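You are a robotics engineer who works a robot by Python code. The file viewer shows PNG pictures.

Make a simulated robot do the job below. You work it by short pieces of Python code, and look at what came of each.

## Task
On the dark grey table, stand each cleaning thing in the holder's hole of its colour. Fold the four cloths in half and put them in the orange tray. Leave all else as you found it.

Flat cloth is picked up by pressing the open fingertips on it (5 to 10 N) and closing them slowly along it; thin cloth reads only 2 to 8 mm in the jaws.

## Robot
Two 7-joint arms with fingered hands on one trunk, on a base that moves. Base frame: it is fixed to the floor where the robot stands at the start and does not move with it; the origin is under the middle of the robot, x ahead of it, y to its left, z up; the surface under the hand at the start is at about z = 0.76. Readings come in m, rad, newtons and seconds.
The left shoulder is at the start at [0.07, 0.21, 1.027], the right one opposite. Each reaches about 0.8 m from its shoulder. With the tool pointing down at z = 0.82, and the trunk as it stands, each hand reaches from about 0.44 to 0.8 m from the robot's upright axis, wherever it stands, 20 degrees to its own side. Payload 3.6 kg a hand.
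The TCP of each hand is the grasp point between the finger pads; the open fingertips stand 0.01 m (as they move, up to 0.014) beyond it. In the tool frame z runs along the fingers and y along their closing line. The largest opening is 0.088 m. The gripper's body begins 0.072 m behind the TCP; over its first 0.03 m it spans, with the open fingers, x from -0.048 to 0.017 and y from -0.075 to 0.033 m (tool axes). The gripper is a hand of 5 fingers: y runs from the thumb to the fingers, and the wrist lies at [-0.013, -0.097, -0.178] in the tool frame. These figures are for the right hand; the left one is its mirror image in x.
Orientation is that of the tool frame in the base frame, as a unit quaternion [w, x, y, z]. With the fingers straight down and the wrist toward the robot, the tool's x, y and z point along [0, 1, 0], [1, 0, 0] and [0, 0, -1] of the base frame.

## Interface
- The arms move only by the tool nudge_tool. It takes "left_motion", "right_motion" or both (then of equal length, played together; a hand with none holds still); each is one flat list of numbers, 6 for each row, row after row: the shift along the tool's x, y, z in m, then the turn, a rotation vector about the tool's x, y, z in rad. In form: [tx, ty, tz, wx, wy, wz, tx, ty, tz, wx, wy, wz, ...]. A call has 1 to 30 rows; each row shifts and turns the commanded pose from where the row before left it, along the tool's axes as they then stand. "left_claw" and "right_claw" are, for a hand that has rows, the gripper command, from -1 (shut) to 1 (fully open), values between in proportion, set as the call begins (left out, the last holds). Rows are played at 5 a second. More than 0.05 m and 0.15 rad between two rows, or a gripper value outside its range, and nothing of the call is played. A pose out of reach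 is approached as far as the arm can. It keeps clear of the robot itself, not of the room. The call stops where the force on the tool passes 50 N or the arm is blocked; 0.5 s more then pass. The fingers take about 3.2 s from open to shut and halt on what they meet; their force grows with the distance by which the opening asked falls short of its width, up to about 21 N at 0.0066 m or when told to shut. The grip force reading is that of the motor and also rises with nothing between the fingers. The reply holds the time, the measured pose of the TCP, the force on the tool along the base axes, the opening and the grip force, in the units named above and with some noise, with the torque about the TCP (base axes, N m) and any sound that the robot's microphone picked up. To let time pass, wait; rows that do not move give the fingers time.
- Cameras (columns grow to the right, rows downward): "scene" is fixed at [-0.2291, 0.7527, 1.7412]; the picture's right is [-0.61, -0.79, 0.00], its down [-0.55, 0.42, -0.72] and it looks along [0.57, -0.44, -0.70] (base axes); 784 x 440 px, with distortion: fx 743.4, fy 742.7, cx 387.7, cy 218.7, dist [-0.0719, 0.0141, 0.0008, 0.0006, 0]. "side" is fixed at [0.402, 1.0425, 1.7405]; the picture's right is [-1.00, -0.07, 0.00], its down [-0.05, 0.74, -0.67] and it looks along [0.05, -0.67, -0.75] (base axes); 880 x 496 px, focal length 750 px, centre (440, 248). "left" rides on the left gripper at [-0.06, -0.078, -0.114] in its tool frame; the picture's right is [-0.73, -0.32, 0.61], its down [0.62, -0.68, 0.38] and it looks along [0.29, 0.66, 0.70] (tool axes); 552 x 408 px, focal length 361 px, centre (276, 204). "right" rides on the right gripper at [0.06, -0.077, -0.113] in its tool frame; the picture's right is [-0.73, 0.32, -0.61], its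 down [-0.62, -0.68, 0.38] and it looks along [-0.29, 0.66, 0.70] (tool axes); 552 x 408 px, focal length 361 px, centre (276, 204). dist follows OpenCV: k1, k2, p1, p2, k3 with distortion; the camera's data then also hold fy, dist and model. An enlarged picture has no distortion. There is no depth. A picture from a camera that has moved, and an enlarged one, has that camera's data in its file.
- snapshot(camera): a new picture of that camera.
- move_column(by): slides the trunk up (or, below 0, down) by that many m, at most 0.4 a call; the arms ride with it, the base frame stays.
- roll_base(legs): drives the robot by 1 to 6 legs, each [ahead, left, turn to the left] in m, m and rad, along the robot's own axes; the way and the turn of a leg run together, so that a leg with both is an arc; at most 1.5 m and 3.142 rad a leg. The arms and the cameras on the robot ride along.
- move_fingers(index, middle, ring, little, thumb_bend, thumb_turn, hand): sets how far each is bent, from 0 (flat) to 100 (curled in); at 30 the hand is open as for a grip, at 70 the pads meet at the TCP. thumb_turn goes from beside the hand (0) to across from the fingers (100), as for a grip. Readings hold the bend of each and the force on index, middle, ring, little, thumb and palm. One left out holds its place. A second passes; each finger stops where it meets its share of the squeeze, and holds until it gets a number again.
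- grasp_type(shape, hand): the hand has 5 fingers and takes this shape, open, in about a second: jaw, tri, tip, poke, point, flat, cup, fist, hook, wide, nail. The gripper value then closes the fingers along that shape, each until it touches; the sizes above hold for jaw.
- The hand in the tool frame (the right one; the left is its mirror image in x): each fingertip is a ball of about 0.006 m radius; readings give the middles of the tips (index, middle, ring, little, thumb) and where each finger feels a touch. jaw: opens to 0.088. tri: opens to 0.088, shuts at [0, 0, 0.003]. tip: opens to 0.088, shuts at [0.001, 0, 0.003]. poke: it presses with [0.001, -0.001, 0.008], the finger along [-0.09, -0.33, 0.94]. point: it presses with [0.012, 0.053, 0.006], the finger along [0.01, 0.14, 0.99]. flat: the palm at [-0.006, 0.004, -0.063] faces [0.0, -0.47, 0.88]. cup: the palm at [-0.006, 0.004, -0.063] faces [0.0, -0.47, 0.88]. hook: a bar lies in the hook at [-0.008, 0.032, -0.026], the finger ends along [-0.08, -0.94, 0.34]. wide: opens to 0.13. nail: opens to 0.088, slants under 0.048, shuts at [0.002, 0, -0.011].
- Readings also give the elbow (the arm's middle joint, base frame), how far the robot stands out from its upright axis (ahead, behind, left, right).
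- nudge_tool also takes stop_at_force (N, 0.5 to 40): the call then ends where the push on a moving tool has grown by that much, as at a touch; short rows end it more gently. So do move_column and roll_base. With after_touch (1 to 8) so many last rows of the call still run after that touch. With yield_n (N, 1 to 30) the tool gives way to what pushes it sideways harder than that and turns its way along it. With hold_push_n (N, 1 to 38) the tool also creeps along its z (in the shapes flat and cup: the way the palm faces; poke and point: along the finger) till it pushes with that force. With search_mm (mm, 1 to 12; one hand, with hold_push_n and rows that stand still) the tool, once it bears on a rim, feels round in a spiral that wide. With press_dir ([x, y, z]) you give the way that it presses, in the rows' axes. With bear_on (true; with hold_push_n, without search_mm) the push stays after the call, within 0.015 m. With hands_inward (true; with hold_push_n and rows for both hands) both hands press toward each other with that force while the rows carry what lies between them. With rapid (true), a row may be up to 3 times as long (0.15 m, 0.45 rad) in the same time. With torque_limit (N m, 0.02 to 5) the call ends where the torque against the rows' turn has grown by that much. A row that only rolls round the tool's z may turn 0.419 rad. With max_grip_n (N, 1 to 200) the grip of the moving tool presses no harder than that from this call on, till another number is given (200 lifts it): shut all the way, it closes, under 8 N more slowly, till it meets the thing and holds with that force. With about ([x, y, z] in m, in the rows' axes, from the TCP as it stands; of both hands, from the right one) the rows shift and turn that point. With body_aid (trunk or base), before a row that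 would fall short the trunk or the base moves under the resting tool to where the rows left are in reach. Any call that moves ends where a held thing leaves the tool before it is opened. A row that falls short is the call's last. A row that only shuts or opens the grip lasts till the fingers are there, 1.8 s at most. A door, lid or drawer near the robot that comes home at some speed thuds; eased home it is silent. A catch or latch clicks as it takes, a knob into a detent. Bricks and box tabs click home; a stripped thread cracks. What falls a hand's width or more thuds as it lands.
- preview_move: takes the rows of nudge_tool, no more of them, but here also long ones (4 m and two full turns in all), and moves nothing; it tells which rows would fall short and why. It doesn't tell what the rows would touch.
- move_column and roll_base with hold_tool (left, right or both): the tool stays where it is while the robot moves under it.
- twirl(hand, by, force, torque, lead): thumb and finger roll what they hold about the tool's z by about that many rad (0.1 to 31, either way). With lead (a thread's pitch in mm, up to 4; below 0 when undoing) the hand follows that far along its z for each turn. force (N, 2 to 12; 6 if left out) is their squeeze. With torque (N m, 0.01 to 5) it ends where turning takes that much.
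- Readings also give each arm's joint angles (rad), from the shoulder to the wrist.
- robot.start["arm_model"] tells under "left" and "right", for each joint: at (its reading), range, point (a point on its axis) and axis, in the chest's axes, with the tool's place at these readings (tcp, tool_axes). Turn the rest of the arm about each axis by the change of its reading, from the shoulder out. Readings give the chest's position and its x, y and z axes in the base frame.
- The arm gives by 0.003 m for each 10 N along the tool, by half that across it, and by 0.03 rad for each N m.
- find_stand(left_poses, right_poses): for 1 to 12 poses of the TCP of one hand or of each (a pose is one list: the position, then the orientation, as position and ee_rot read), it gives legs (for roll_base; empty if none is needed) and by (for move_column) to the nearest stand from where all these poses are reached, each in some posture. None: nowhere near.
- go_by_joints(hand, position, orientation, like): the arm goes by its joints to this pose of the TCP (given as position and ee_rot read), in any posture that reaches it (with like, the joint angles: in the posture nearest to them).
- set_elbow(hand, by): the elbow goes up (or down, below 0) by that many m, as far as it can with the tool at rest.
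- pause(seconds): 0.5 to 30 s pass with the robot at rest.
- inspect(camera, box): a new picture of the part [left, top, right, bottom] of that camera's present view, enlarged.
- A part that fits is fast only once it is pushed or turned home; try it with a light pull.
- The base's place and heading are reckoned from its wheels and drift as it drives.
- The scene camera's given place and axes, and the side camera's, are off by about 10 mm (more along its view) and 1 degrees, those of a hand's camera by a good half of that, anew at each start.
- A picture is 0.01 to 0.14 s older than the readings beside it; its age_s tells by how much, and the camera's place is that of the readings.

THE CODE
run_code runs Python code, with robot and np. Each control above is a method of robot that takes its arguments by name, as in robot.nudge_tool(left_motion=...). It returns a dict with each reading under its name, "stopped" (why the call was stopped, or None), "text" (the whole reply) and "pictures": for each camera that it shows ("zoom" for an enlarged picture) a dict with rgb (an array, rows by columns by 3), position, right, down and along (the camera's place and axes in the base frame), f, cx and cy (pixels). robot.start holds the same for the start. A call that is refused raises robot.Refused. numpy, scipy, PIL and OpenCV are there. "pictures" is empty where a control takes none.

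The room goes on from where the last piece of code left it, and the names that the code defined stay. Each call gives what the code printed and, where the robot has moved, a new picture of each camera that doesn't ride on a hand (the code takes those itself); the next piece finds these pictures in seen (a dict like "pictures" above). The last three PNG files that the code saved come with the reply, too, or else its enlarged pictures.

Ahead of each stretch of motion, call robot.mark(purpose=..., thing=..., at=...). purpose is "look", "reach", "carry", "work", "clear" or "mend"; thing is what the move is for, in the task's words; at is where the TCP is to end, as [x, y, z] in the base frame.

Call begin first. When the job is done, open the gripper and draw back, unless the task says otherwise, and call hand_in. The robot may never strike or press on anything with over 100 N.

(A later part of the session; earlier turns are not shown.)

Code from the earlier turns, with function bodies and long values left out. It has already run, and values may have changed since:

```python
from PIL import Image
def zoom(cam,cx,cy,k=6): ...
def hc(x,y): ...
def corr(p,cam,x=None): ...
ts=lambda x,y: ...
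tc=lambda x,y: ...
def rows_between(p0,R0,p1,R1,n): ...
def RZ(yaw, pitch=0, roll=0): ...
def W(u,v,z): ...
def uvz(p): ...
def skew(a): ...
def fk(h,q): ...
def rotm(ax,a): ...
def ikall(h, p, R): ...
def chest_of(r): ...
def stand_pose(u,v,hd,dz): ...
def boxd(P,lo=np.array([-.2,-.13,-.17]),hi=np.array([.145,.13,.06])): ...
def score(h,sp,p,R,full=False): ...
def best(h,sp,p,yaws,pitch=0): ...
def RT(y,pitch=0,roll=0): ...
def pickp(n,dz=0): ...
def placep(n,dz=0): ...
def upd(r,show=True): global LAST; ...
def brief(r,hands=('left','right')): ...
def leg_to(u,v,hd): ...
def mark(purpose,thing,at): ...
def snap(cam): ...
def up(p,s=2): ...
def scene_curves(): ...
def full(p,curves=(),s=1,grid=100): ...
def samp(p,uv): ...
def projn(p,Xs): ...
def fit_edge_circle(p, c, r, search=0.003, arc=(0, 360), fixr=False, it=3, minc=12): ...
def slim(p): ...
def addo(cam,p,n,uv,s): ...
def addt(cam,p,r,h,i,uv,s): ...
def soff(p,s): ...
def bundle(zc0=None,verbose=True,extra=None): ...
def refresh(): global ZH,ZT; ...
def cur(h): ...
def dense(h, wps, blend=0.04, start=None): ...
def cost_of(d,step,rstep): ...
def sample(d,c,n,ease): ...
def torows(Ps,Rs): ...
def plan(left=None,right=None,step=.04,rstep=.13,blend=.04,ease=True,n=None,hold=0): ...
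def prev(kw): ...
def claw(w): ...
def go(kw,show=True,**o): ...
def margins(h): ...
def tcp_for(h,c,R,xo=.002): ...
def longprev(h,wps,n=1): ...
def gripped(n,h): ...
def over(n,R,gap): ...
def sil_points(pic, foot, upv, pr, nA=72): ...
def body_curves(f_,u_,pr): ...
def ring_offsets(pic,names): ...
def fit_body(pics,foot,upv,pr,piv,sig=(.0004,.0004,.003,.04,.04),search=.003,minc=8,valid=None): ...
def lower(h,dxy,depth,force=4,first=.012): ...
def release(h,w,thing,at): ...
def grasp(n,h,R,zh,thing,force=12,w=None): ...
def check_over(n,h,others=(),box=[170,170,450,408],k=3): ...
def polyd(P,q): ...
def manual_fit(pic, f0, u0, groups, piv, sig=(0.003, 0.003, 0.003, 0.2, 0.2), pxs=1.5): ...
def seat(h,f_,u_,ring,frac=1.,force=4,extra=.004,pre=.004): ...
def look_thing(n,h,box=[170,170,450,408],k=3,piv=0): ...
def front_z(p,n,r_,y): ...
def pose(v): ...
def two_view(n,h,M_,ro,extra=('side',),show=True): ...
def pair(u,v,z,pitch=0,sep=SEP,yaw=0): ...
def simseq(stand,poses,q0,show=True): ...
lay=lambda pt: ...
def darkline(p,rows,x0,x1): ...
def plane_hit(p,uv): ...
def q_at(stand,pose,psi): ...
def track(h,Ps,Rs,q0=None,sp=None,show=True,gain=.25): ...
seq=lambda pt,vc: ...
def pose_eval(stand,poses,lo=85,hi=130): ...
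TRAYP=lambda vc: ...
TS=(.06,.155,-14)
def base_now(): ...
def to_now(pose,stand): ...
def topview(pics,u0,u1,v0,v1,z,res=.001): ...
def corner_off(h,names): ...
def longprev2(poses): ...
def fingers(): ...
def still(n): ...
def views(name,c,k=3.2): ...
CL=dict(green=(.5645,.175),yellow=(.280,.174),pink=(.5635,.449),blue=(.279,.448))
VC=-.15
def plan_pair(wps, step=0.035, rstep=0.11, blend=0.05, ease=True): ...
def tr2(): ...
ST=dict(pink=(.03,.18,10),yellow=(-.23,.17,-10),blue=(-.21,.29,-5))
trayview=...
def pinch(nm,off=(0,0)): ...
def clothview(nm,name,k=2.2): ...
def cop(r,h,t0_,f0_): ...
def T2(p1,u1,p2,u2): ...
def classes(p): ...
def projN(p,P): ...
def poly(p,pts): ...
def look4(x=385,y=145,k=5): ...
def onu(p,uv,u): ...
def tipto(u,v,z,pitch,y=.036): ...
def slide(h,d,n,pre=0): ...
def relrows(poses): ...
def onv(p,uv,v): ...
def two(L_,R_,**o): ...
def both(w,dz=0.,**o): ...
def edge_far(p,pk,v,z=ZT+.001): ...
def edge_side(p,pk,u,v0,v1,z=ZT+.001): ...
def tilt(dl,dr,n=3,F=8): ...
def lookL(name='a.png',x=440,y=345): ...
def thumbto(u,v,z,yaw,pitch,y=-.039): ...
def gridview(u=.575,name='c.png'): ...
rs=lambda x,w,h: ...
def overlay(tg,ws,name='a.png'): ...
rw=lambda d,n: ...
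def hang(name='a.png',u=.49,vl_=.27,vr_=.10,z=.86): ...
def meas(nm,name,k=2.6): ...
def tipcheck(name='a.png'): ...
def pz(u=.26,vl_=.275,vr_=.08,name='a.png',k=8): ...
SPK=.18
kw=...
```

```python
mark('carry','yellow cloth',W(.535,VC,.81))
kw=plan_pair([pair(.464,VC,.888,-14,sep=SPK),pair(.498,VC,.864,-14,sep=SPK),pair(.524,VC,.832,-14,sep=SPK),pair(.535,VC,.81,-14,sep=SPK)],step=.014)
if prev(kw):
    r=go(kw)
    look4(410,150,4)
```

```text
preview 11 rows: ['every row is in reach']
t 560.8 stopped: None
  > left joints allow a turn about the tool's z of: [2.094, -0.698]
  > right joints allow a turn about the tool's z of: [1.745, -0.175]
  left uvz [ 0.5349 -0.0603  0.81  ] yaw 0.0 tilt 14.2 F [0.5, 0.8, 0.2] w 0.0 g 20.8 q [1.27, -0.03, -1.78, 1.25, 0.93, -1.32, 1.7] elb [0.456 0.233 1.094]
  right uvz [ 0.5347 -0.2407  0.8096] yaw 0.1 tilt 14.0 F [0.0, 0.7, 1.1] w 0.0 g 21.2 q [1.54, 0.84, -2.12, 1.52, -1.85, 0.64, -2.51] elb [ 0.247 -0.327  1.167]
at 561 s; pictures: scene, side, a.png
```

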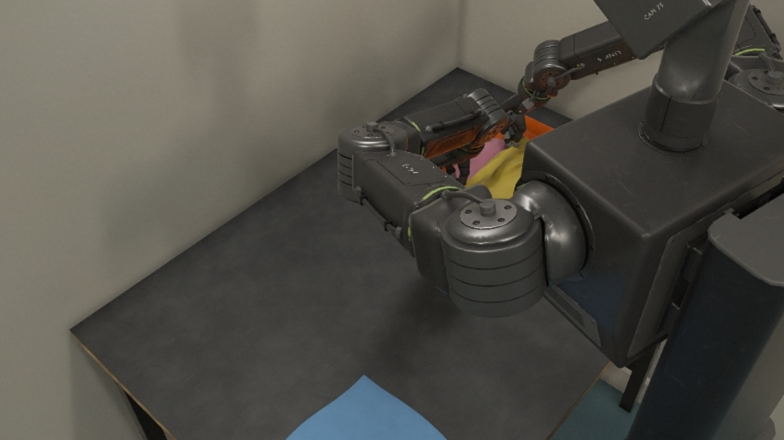

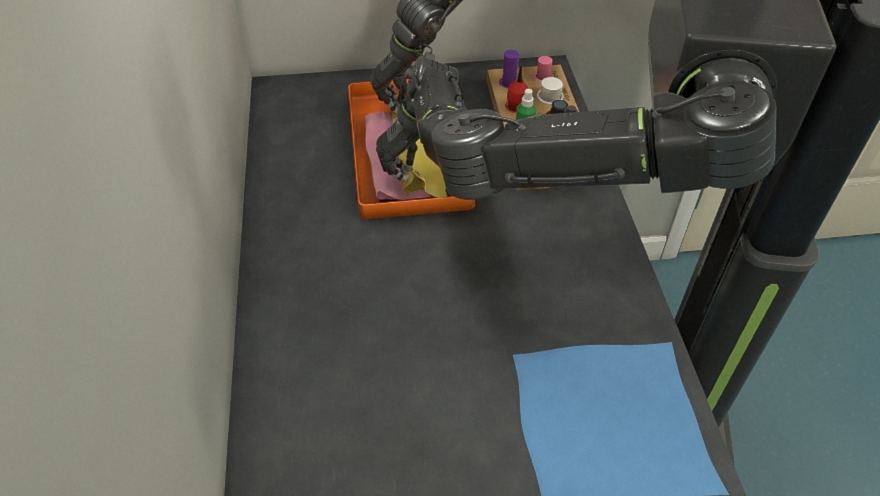

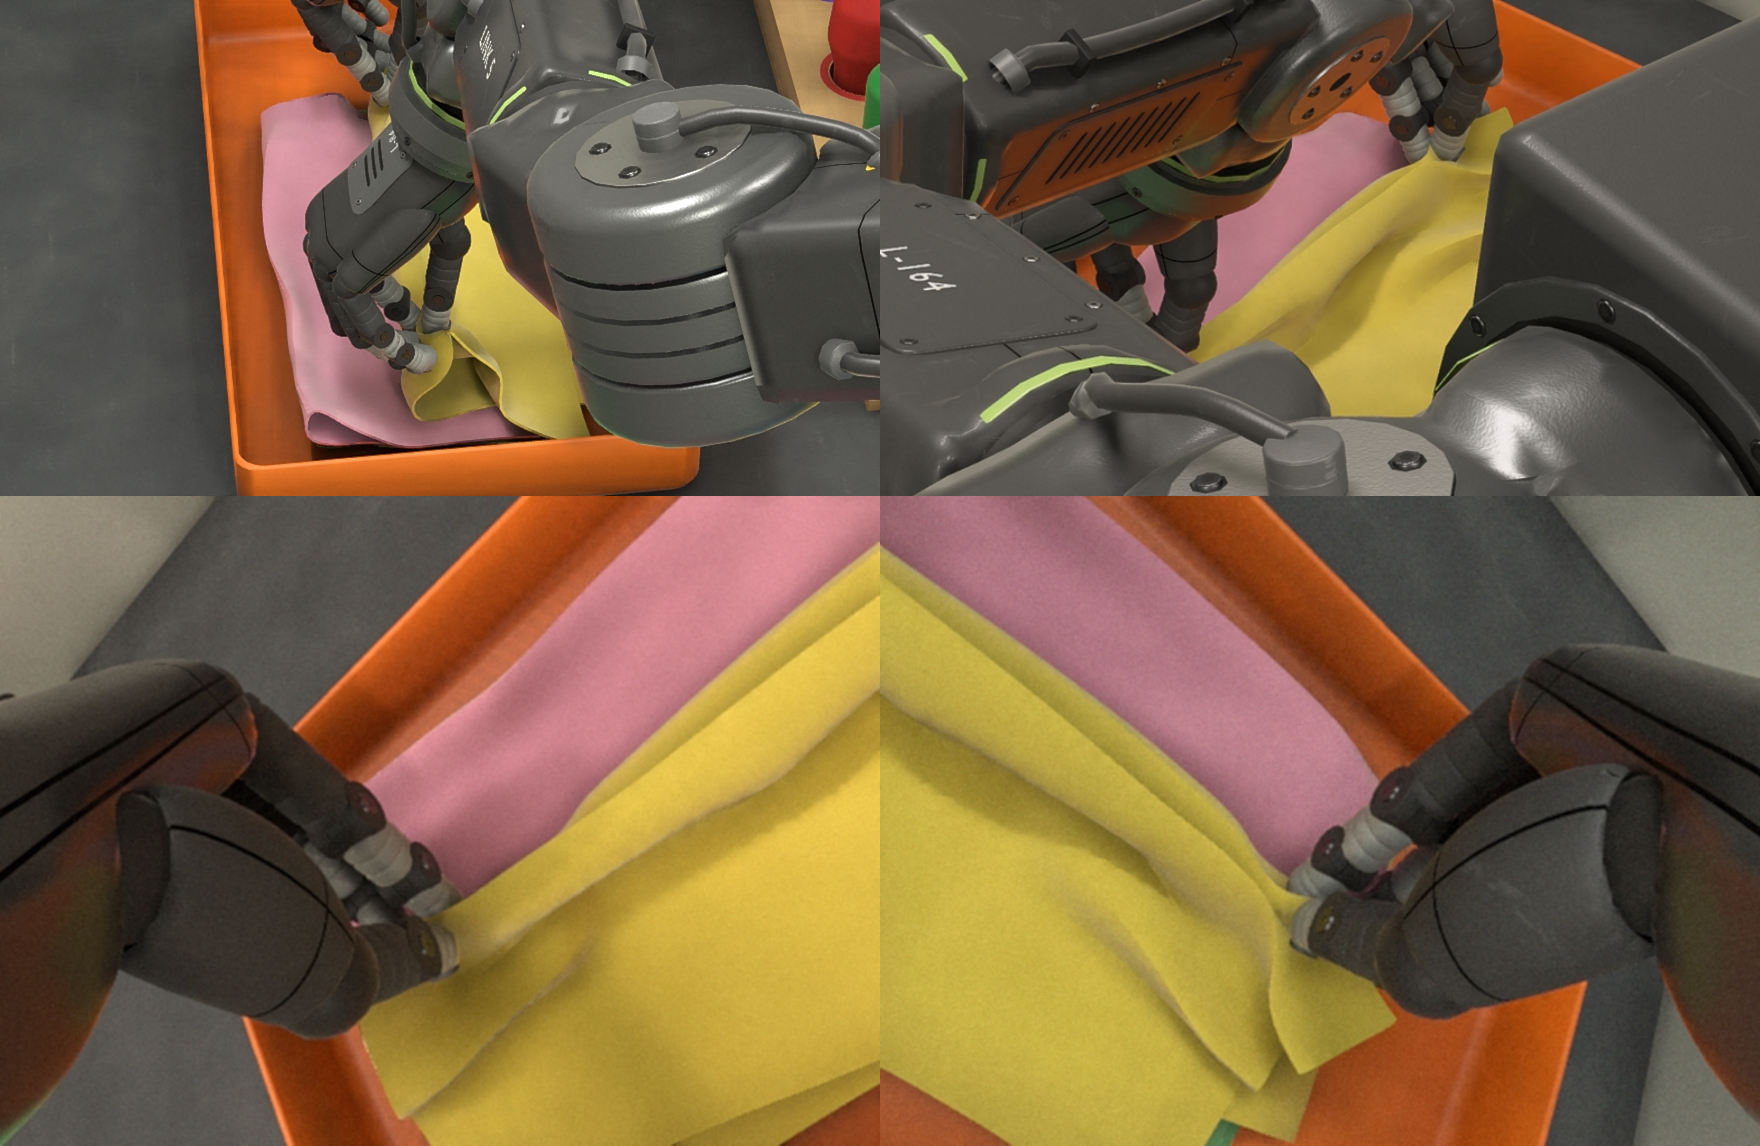

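```python
def handtop(name='a.png',z=.768):
    ps=[snap('left'),snap('right')]
    tv=topview(ps,.40,.62,-.32,.02,z,.0004)
    a=corr(zoom('side',415,178,7),'side')
    Image.fromarray(np.vstack([np.hstack(tv),np.hstack([rs(a['rgb'],tv[0].shape[1],480),rs(zoom('scene',495,170,7)['rgb'],tv[0].shape[1],480)])])).save(name)
handtop()
```

```text
at 561 s; pictures: a.png
```

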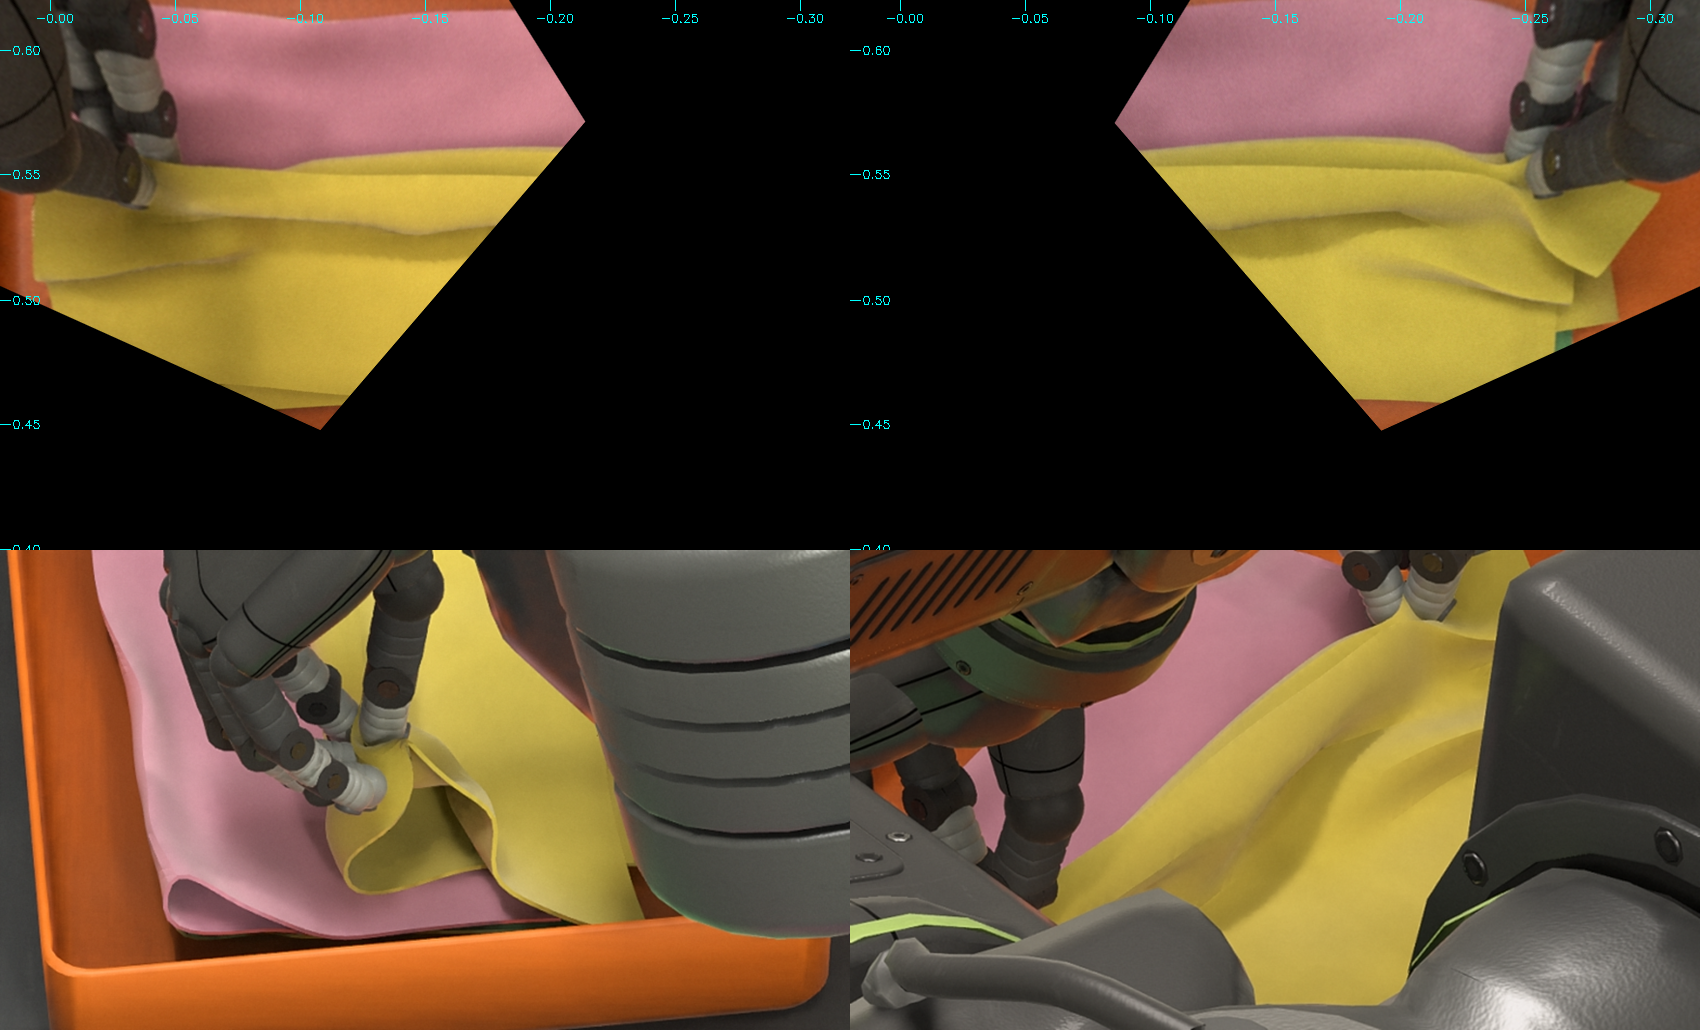

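```python
mark('carry','yellow cloth',W(.56,VC-.008,.814))
kw=two([(.556,-.068,.814,-14)],[(.563,-.248,.814,-14)],step=.008)
if prev(kw):
    r=go(kw)
    handtop()
```

```text
preview 6 rows: ['every row is in reach']
t 562.6 stopped: None
  > left joints allow a turn about the tool's z of: [1.92, -0.524]
  > right joints allow a turn about the tool's z of: [1.745, -0.175]
  left uvz [ 0.5563 -0.0686  0.814 ] yaw -0.2 tilt 13.8 F [0.6, 0.6, -0.5] w 0.0 g 21.1 q [1.28, -0.06, -1.76, 1.13, 0.94, -1.29, 1.61] elb [0.453 0.222 1.096]
  right uvz [ 0.5634 -0.248   0.8143] yaw 0.1 tilt 14.0 F [-0.2, 0.2, 0.7] w 0.0 g 21.2 q [1.52, 0.77, -2.09, 1.37, -1.72, 0.65, -2.64] elb [ 0.264 -0.316  1.163]
at 563 s; pictures: scene, side, a.png
```

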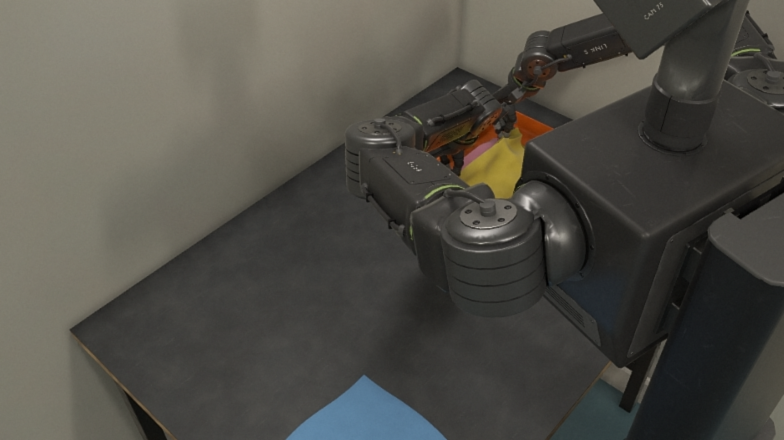

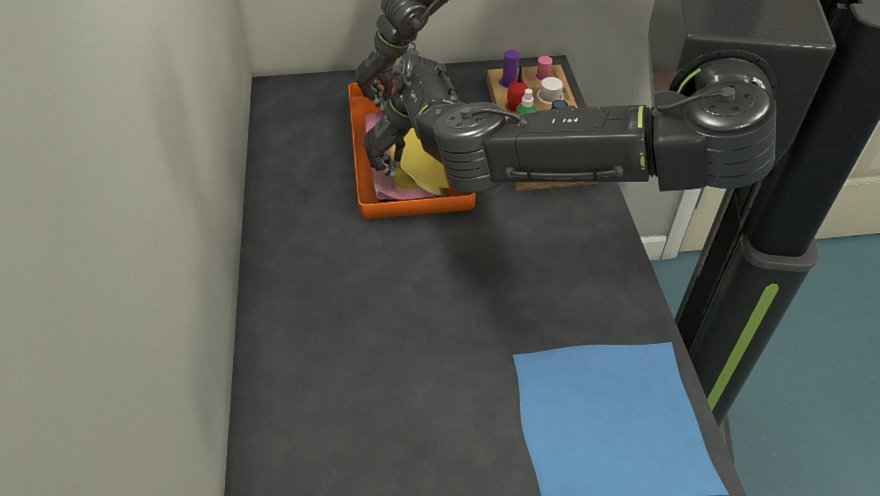

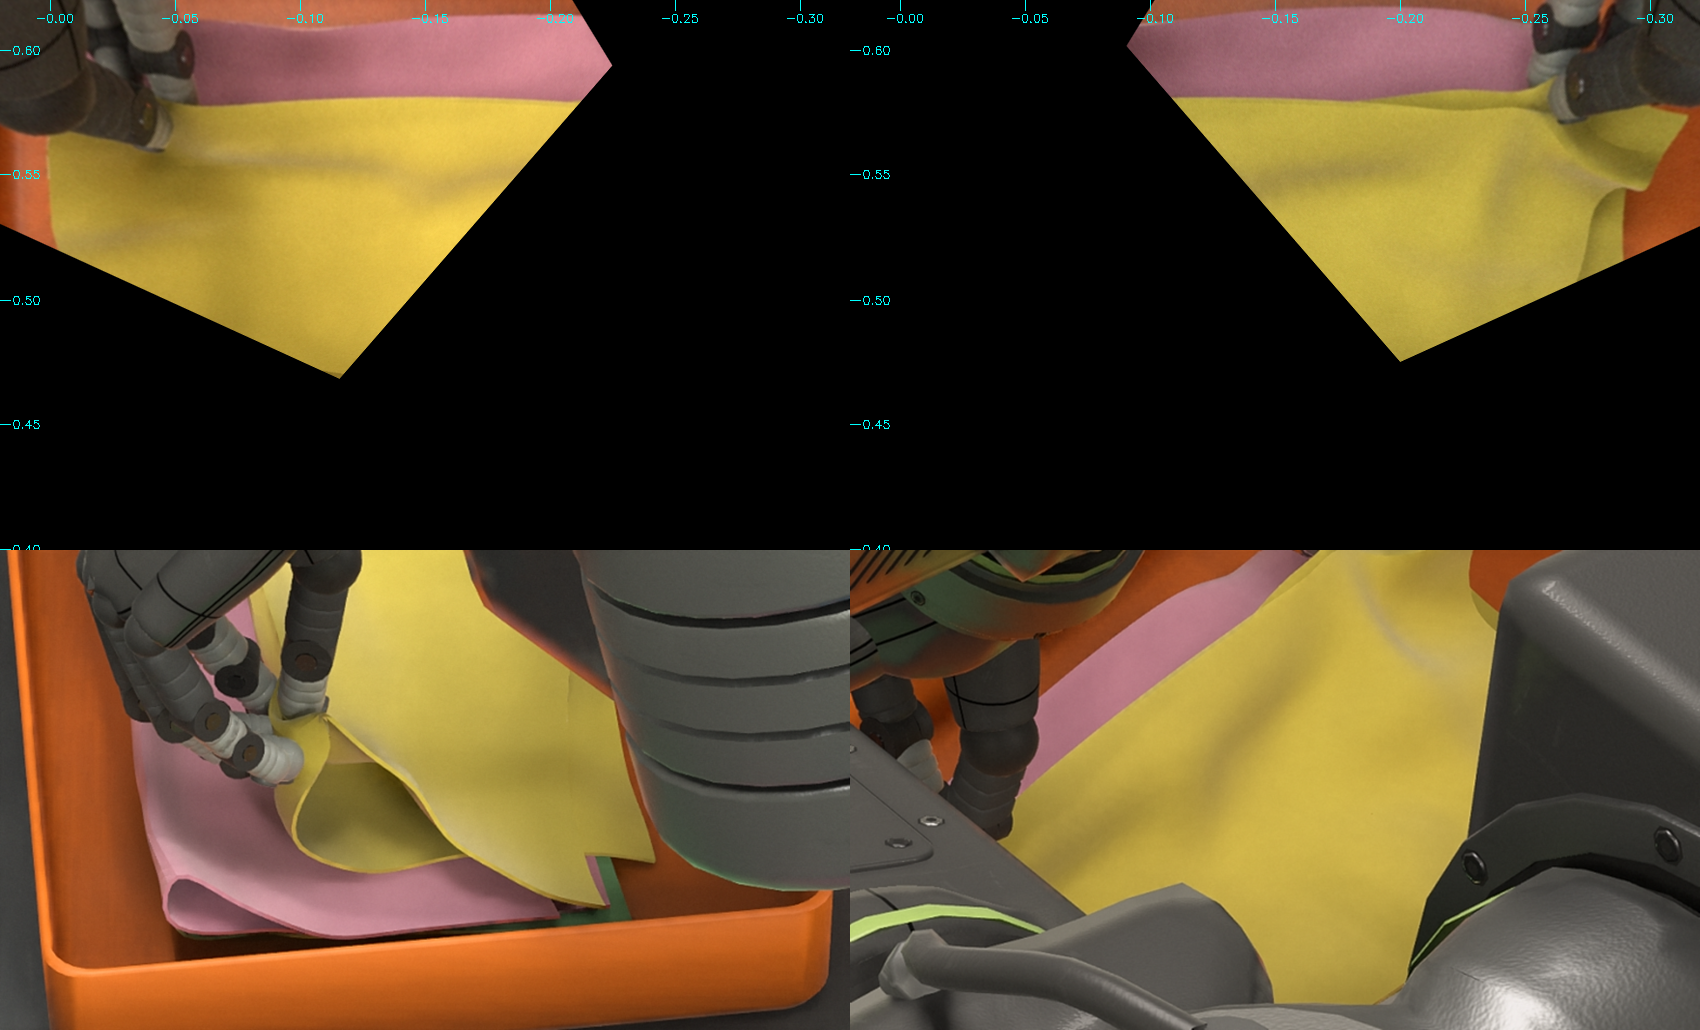

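```python
mark('carry','yellow cloth',W(.561,VC-.022,.813))
kw=two([(.553,-.083,.812,-14)],[(.569,-.263,.814,-14)],step=.006)
if prev(kw):
    r=go(kw)
    handtop()
    look4(410,150,4)
    import shutil; shutil.copy('a.png','b.png'); handtop()
```

```text
preview 5 rows: ['every row is in reach']
t 564.6 stopped: None
  > left joints allow a turn about the tool's z of: [1.745, -0.524]
  > right joints allow a turn about the tool's z of: [1.745, 0.0]
  left uvz [ 0.5527 -0.0826  0.8123] yaw -0.2 tilt 13.8 F [0.8, 0.8, 0.3] w 0.0 g 20.9 q [1.26, -0.12, -1.76, 1.06, 0.94, -1.28, 1.6] elb [0.445 0.208 1.094]
  right uvz [ 0.5682 -0.2626  0.8135] yaw -0.5 tilt 13.9 F [-0.2, 0.3, 1.1] w 0.0 g 20.6 q [1.5, 0.77, -2.07, 1.31, -1.66, 0.65, -2.72] elb [ 0.265 -0.315  1.159]
at 566 s; pictures: scene, side, b.png, a.png
```

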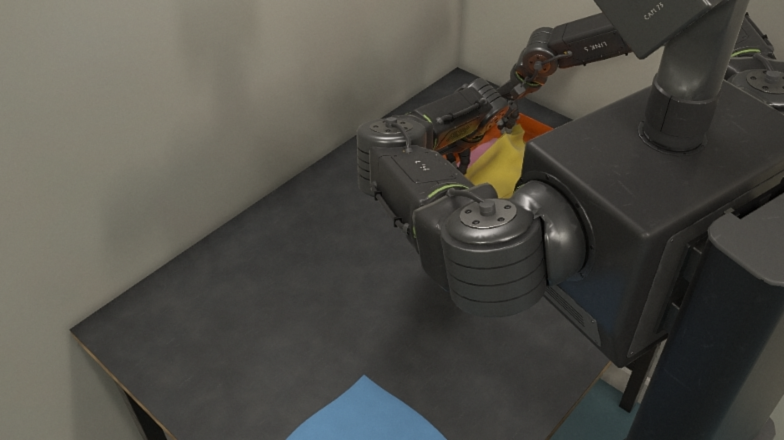

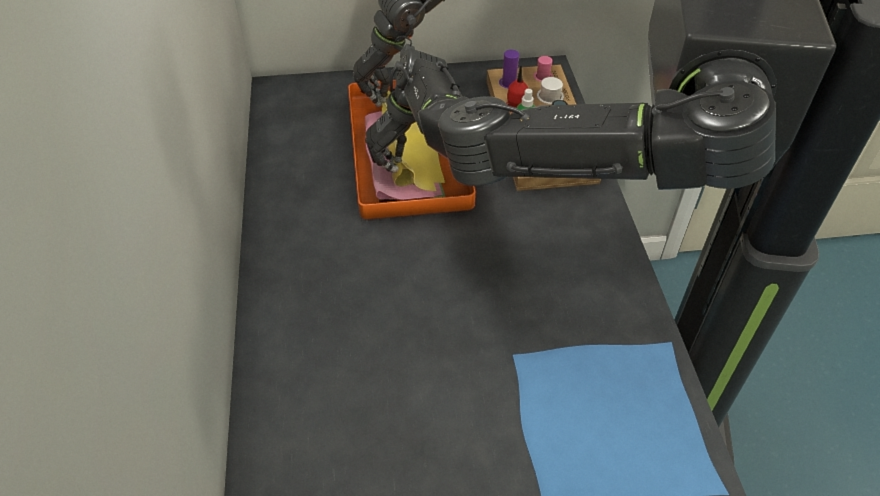

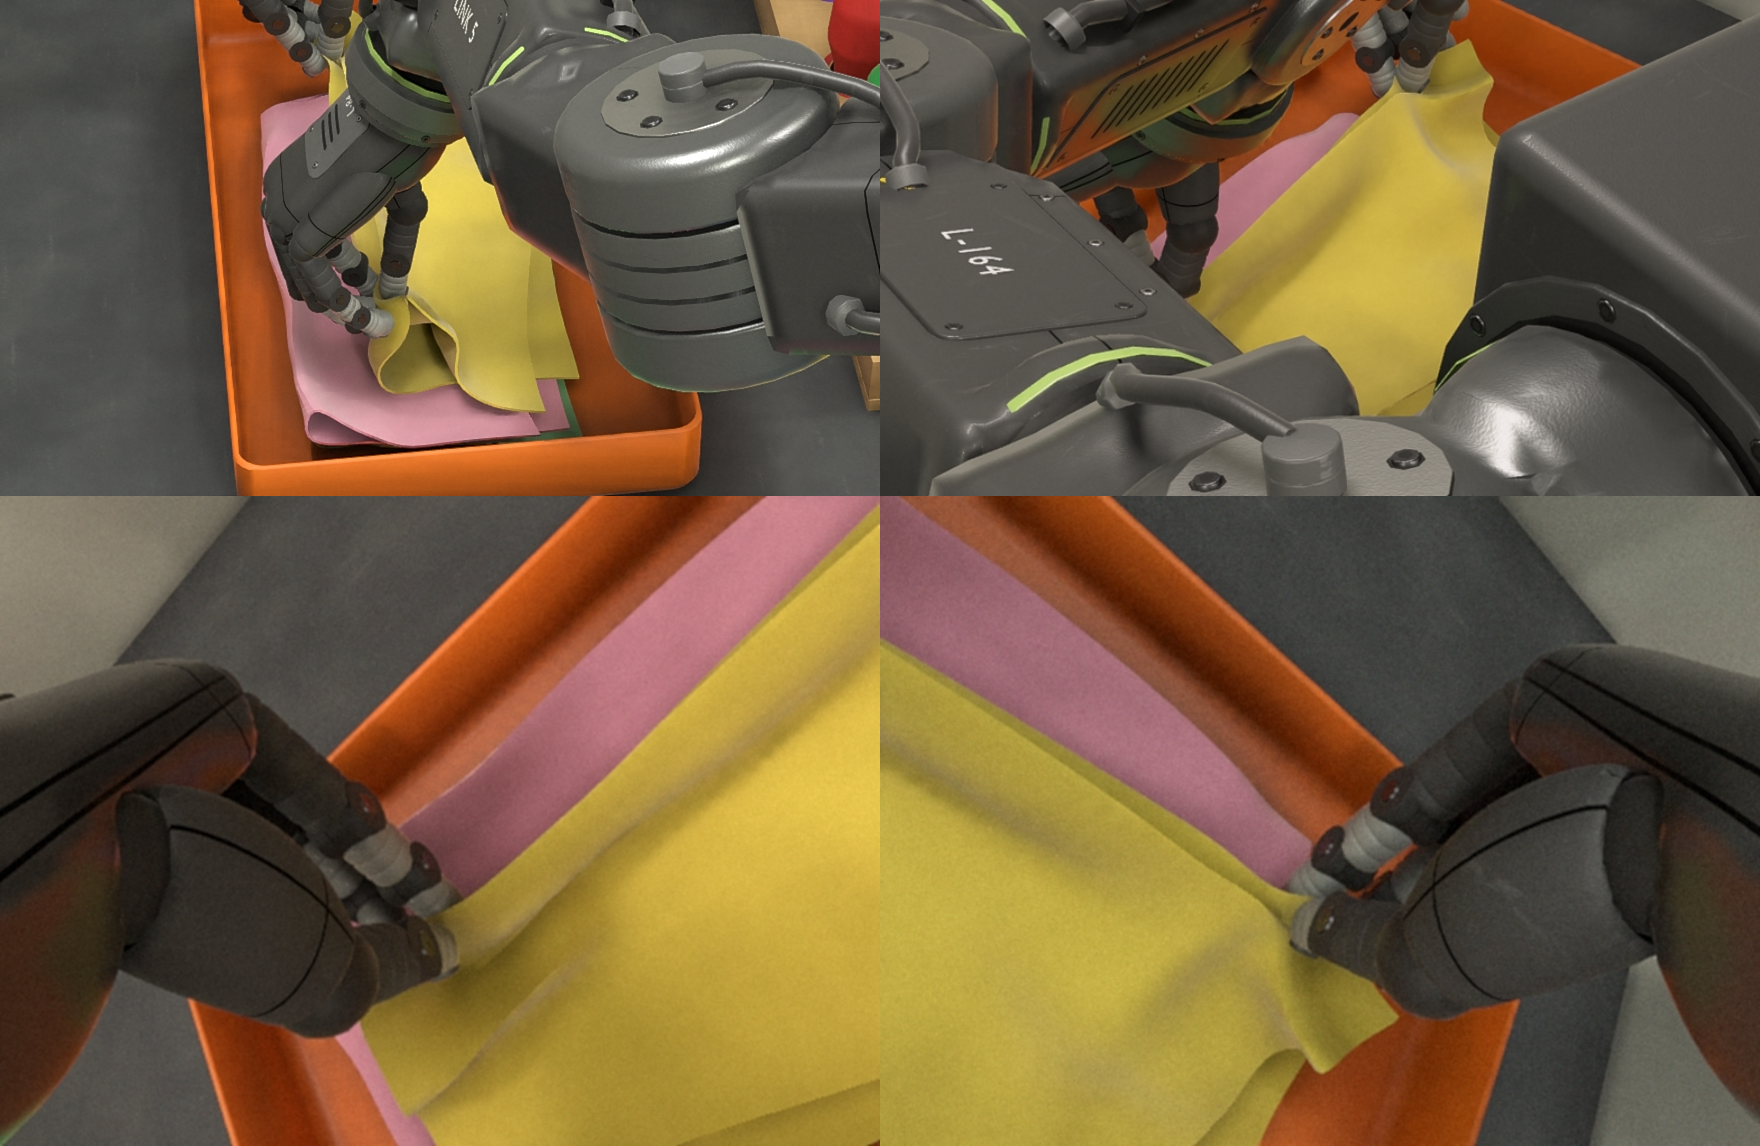

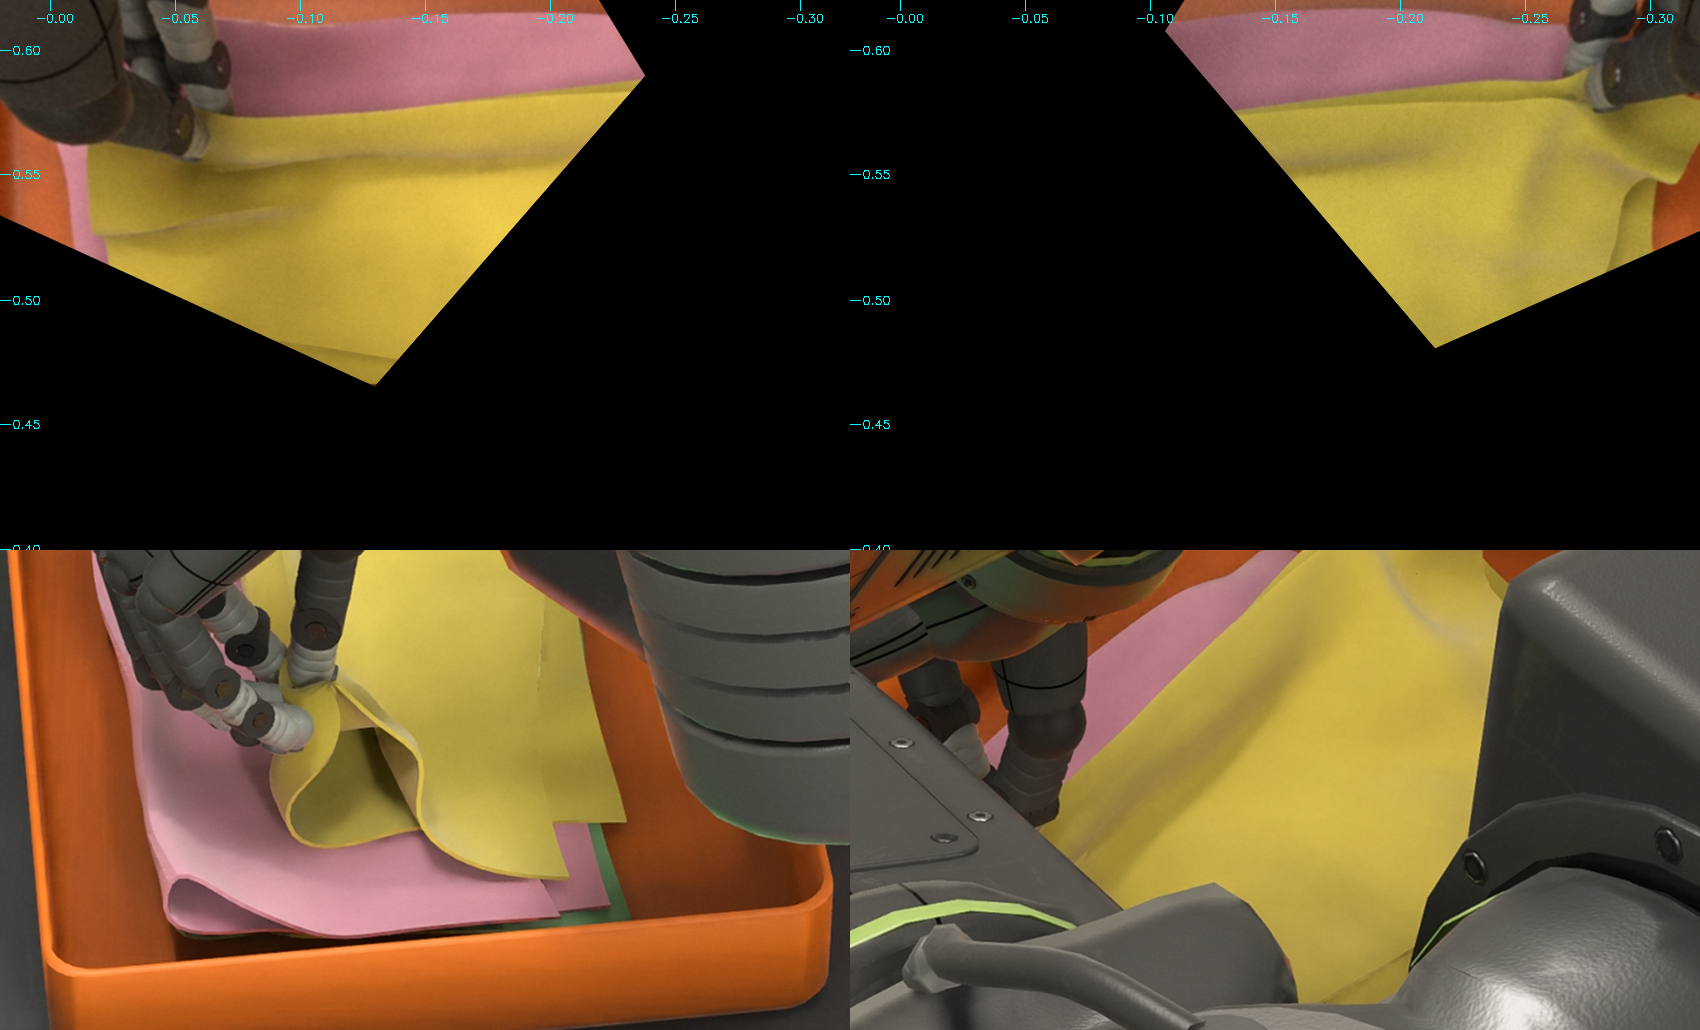

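```python
mark('clear','yellow cloth',W(.56,VC-.022,.838))
kw=two([(.555,-.083,.809,-14)],[(.564,-.263,.809,-14)],n=4,ease=False,hold=2)
r=go(kw,left_claw=claw(.028),right_claw=claw(.028),show=False); print(r['stopped'])
r=go(two([(.556,-.083,.84,-12)],[(.564,-.263,.84,-12)],n=3,ease=False)); fingers()
look4(400,150,4)
```

```text
None
t 567.9 stopped: None
  > left joints allow a turn about the tool's z of: [1.92, -0.524]
  > right joints allow a turn about the tool's z of: [1.745, 0.0]
  left uvz [ 0.5561 -0.083   0.8405] yaw 0.2 tilt 11.7 F [0.0, 0.5, -0.5] w 0.0293 g 0.1 q [1.31, -0.1, -1.73, 1.14, 0.93, -1.35, 1.63] elb [0.452 0.212 1.107]
  right uvz [ 0.5638 -0.263   0.8405] yaw 0.1 tilt 12.5 F [0.5, 0.2, 0.4] w 0.029 g 0.1 q [1.56, 0.83, -2.06, 1.41, -1.7, 0.68, -2.69] elb [ 0.251 -0.326  1.173]
  left tips [[-0.0053, 0.0196, 0.0037], [0.0086, 0.0204, 0.0031], [0.0228, 0.0201, -0.0001], [-0.0007, -0.0211, 0.0024]] f [0.1, 0.0, 0.0, 0.0, 0.0, 0.0]
  right tips [[0.0048, 0.0199, 0.0031], [-0.0098, 0.0198, 0.0033], [-0.0223, 0.0202, 0.0002], [0.0004, -0.0216, 0.0023]] f [0.0, 0.1, 0.1, 0.1, 0.0, 0.0]
at 568 s; pictures: scene, side, a.png
```

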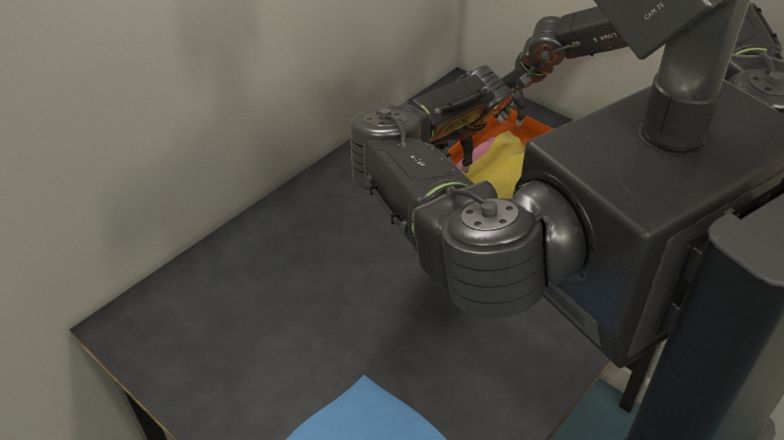

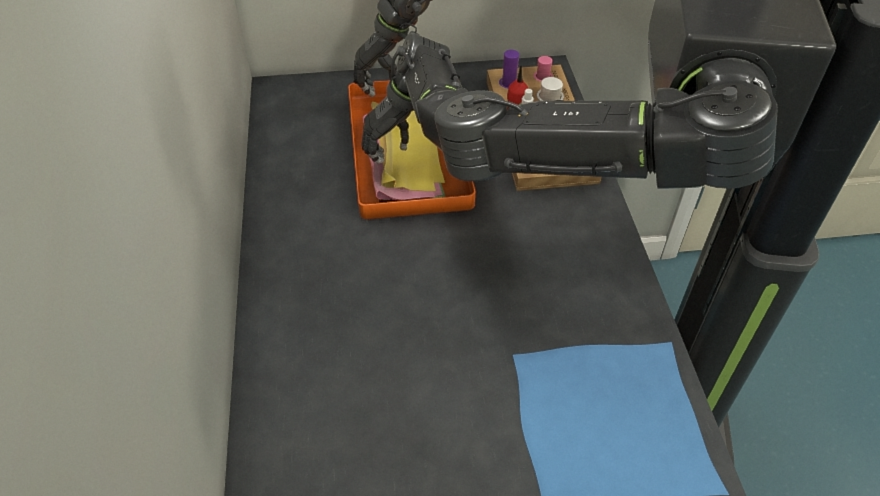

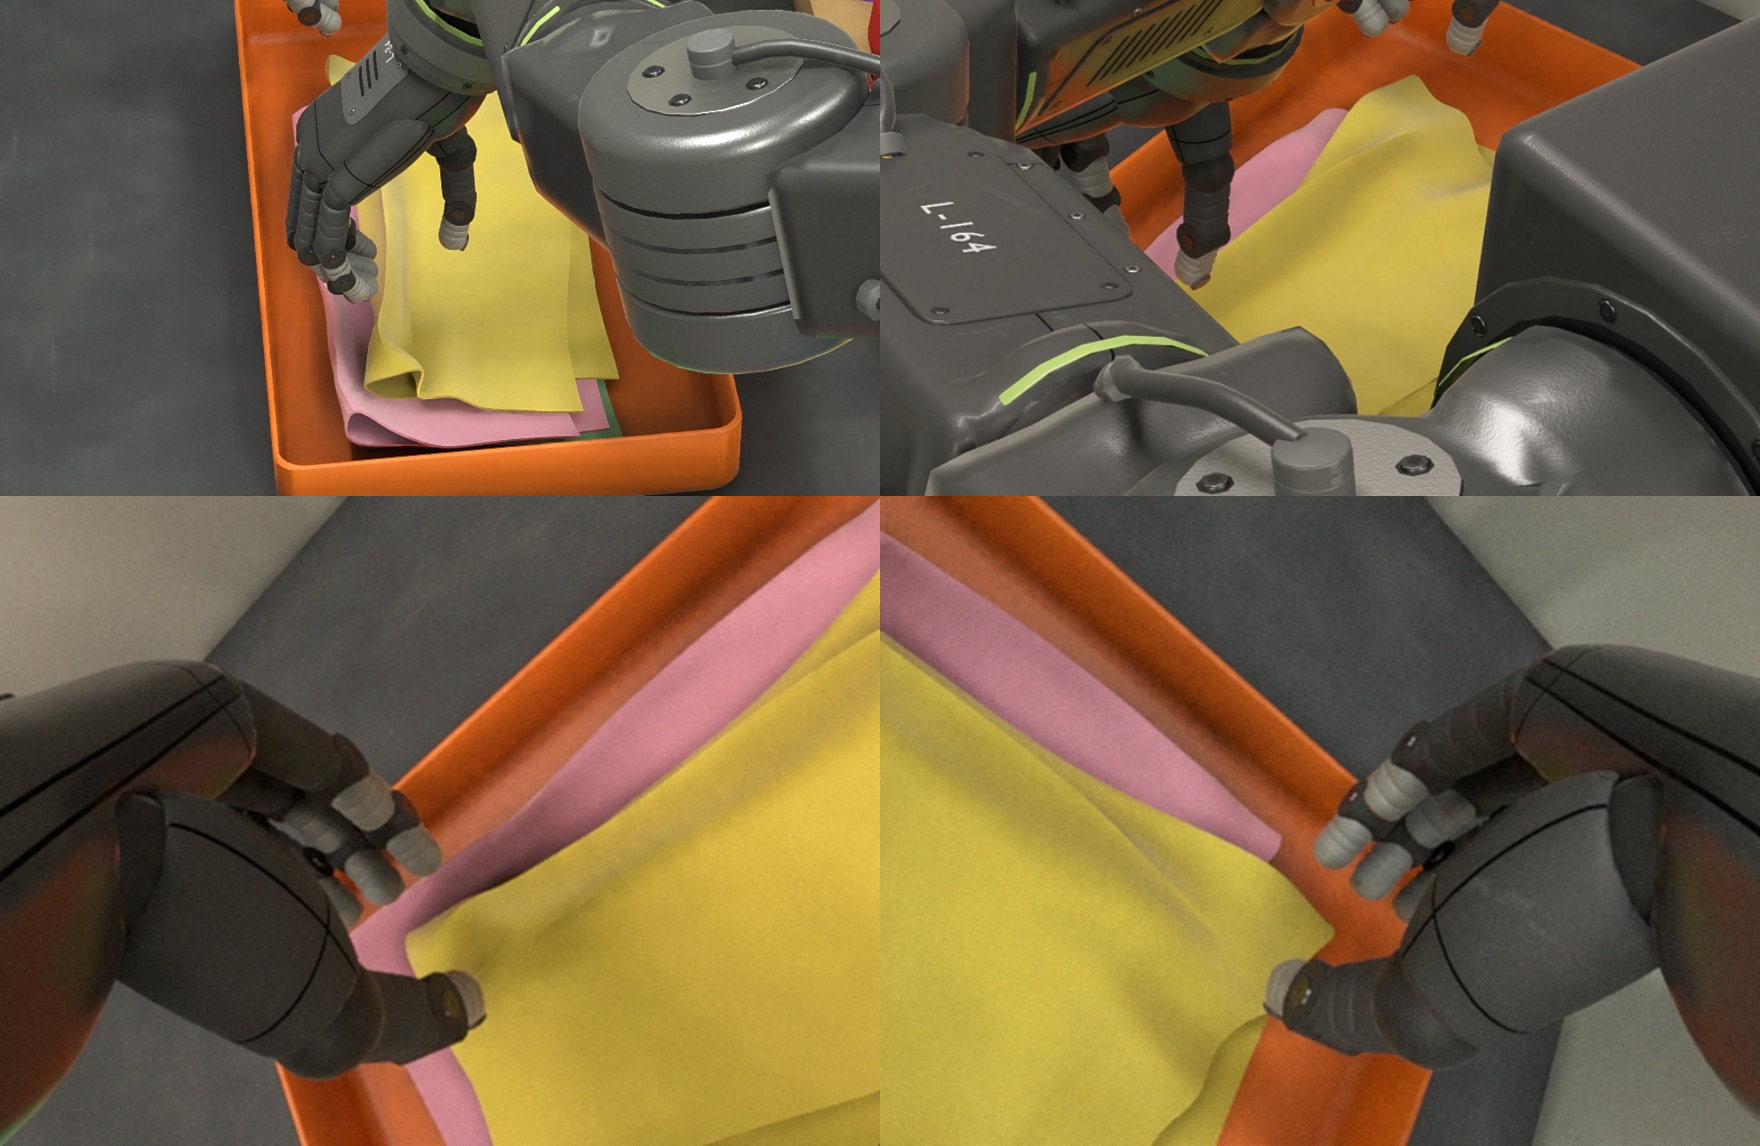

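```python
CL['blue']=(.2815,.448)
u,v=CL['blue']; stand=ST['blue']
tg=to_now(pair(u,v,.885,0,sep=.186,yaw=-1.5),stand)
print([uvz(tg[h][0]).round(3) for h in tg])
mark('reach','blue cloth',W(u,v,.885))
kw=plan_pair([pair(.562,VC+.01,.878,-9,sep=.18),tg],step=.04)
if prev(kw):
    tr2()
    r=go(kw,left_claw=claw(.052),right_claw=claw(.052))
    if not r['stopped']:
        r=upd(robot.roll_base(legs=[leg_to(*stand)]))
        trayview('tray.png')
        OUT=[(.405,.572),(.405,.541),(.4075,.498),(.411,.448),(.405,.398),(.401,.355),(.401,.3245),(.379,.3245),(.279,.3205)]
        tipcheck()
```

```text
[array([0.592, 0.323, 0.885]), array([0.558, 0.14 , 0.885])]
preview 12 rows: ['every row is in reach']
left q [ 1.49  1.29 -1.93  2.14  0.64 -0.92  1.29] err 0.0000 margin 0.06 elbow min [0.36 0.21 1.11] max [0.49 0.59 1.18]
right q [ 1.58 -0.03 -1.99  1.63 -2.27  1.26 -1.3 ] err 0.0000 margin 0.15 elbow min [ 0.25 -0.33  1.16] max [ 0.39 -0.11  1.18]
t 571.7 stopped: None
  > left joints allow a turn about the tool's z of: [0.524, -2.094]
  > right joints allow a turn about the tool's z of: [0.873, -1.047]
  left uvz [0.5929 0.3231 0.884 ] yaw -10.6 tilt 0.2 F [0.6, 0.7, 0.4] w 0.0502 g 0.1 q [1.7, 1.25, -2.16, 2.14, 0.64, -0.9, 1.36] elb [0.369 0.585 1.188]
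  right uvz [0.5585 0.1407 0.8849] yaw -10.6 tilt 0.2 F [0.2, -0.1, 0.7] w 0.0508 g 0.0 q [1.6, -0.02, -2.0, 1.64, -2.26, 1.24, -1.28] elb [ 0.387 -0.112  1.186]
t 574.3 stopped: None
  left uvz [0.2762 0.5447 0.8842] yaw -1.3 tilt 0.3 F [0.5, 0.9, 0.5] w 0.0502 g 0.2 q [1.7, 1.25, -2.16, 2.14, 0.64, -0.89, 1.37] elb [0.014 0.766 1.187]
  right uvz [0.2719 0.3586 0.8849] yaw -1.3 tilt 0.1 F [0.5, 0.0, 0.3] w 0.0508 g 0.0 q [1.6, -0.02, -2.0, 1.65, -2.26, 1.24, -1.28] elb [0.145 0.081 1.185]
at 574 s; pictures: scene, side, tray.png, a.png
```

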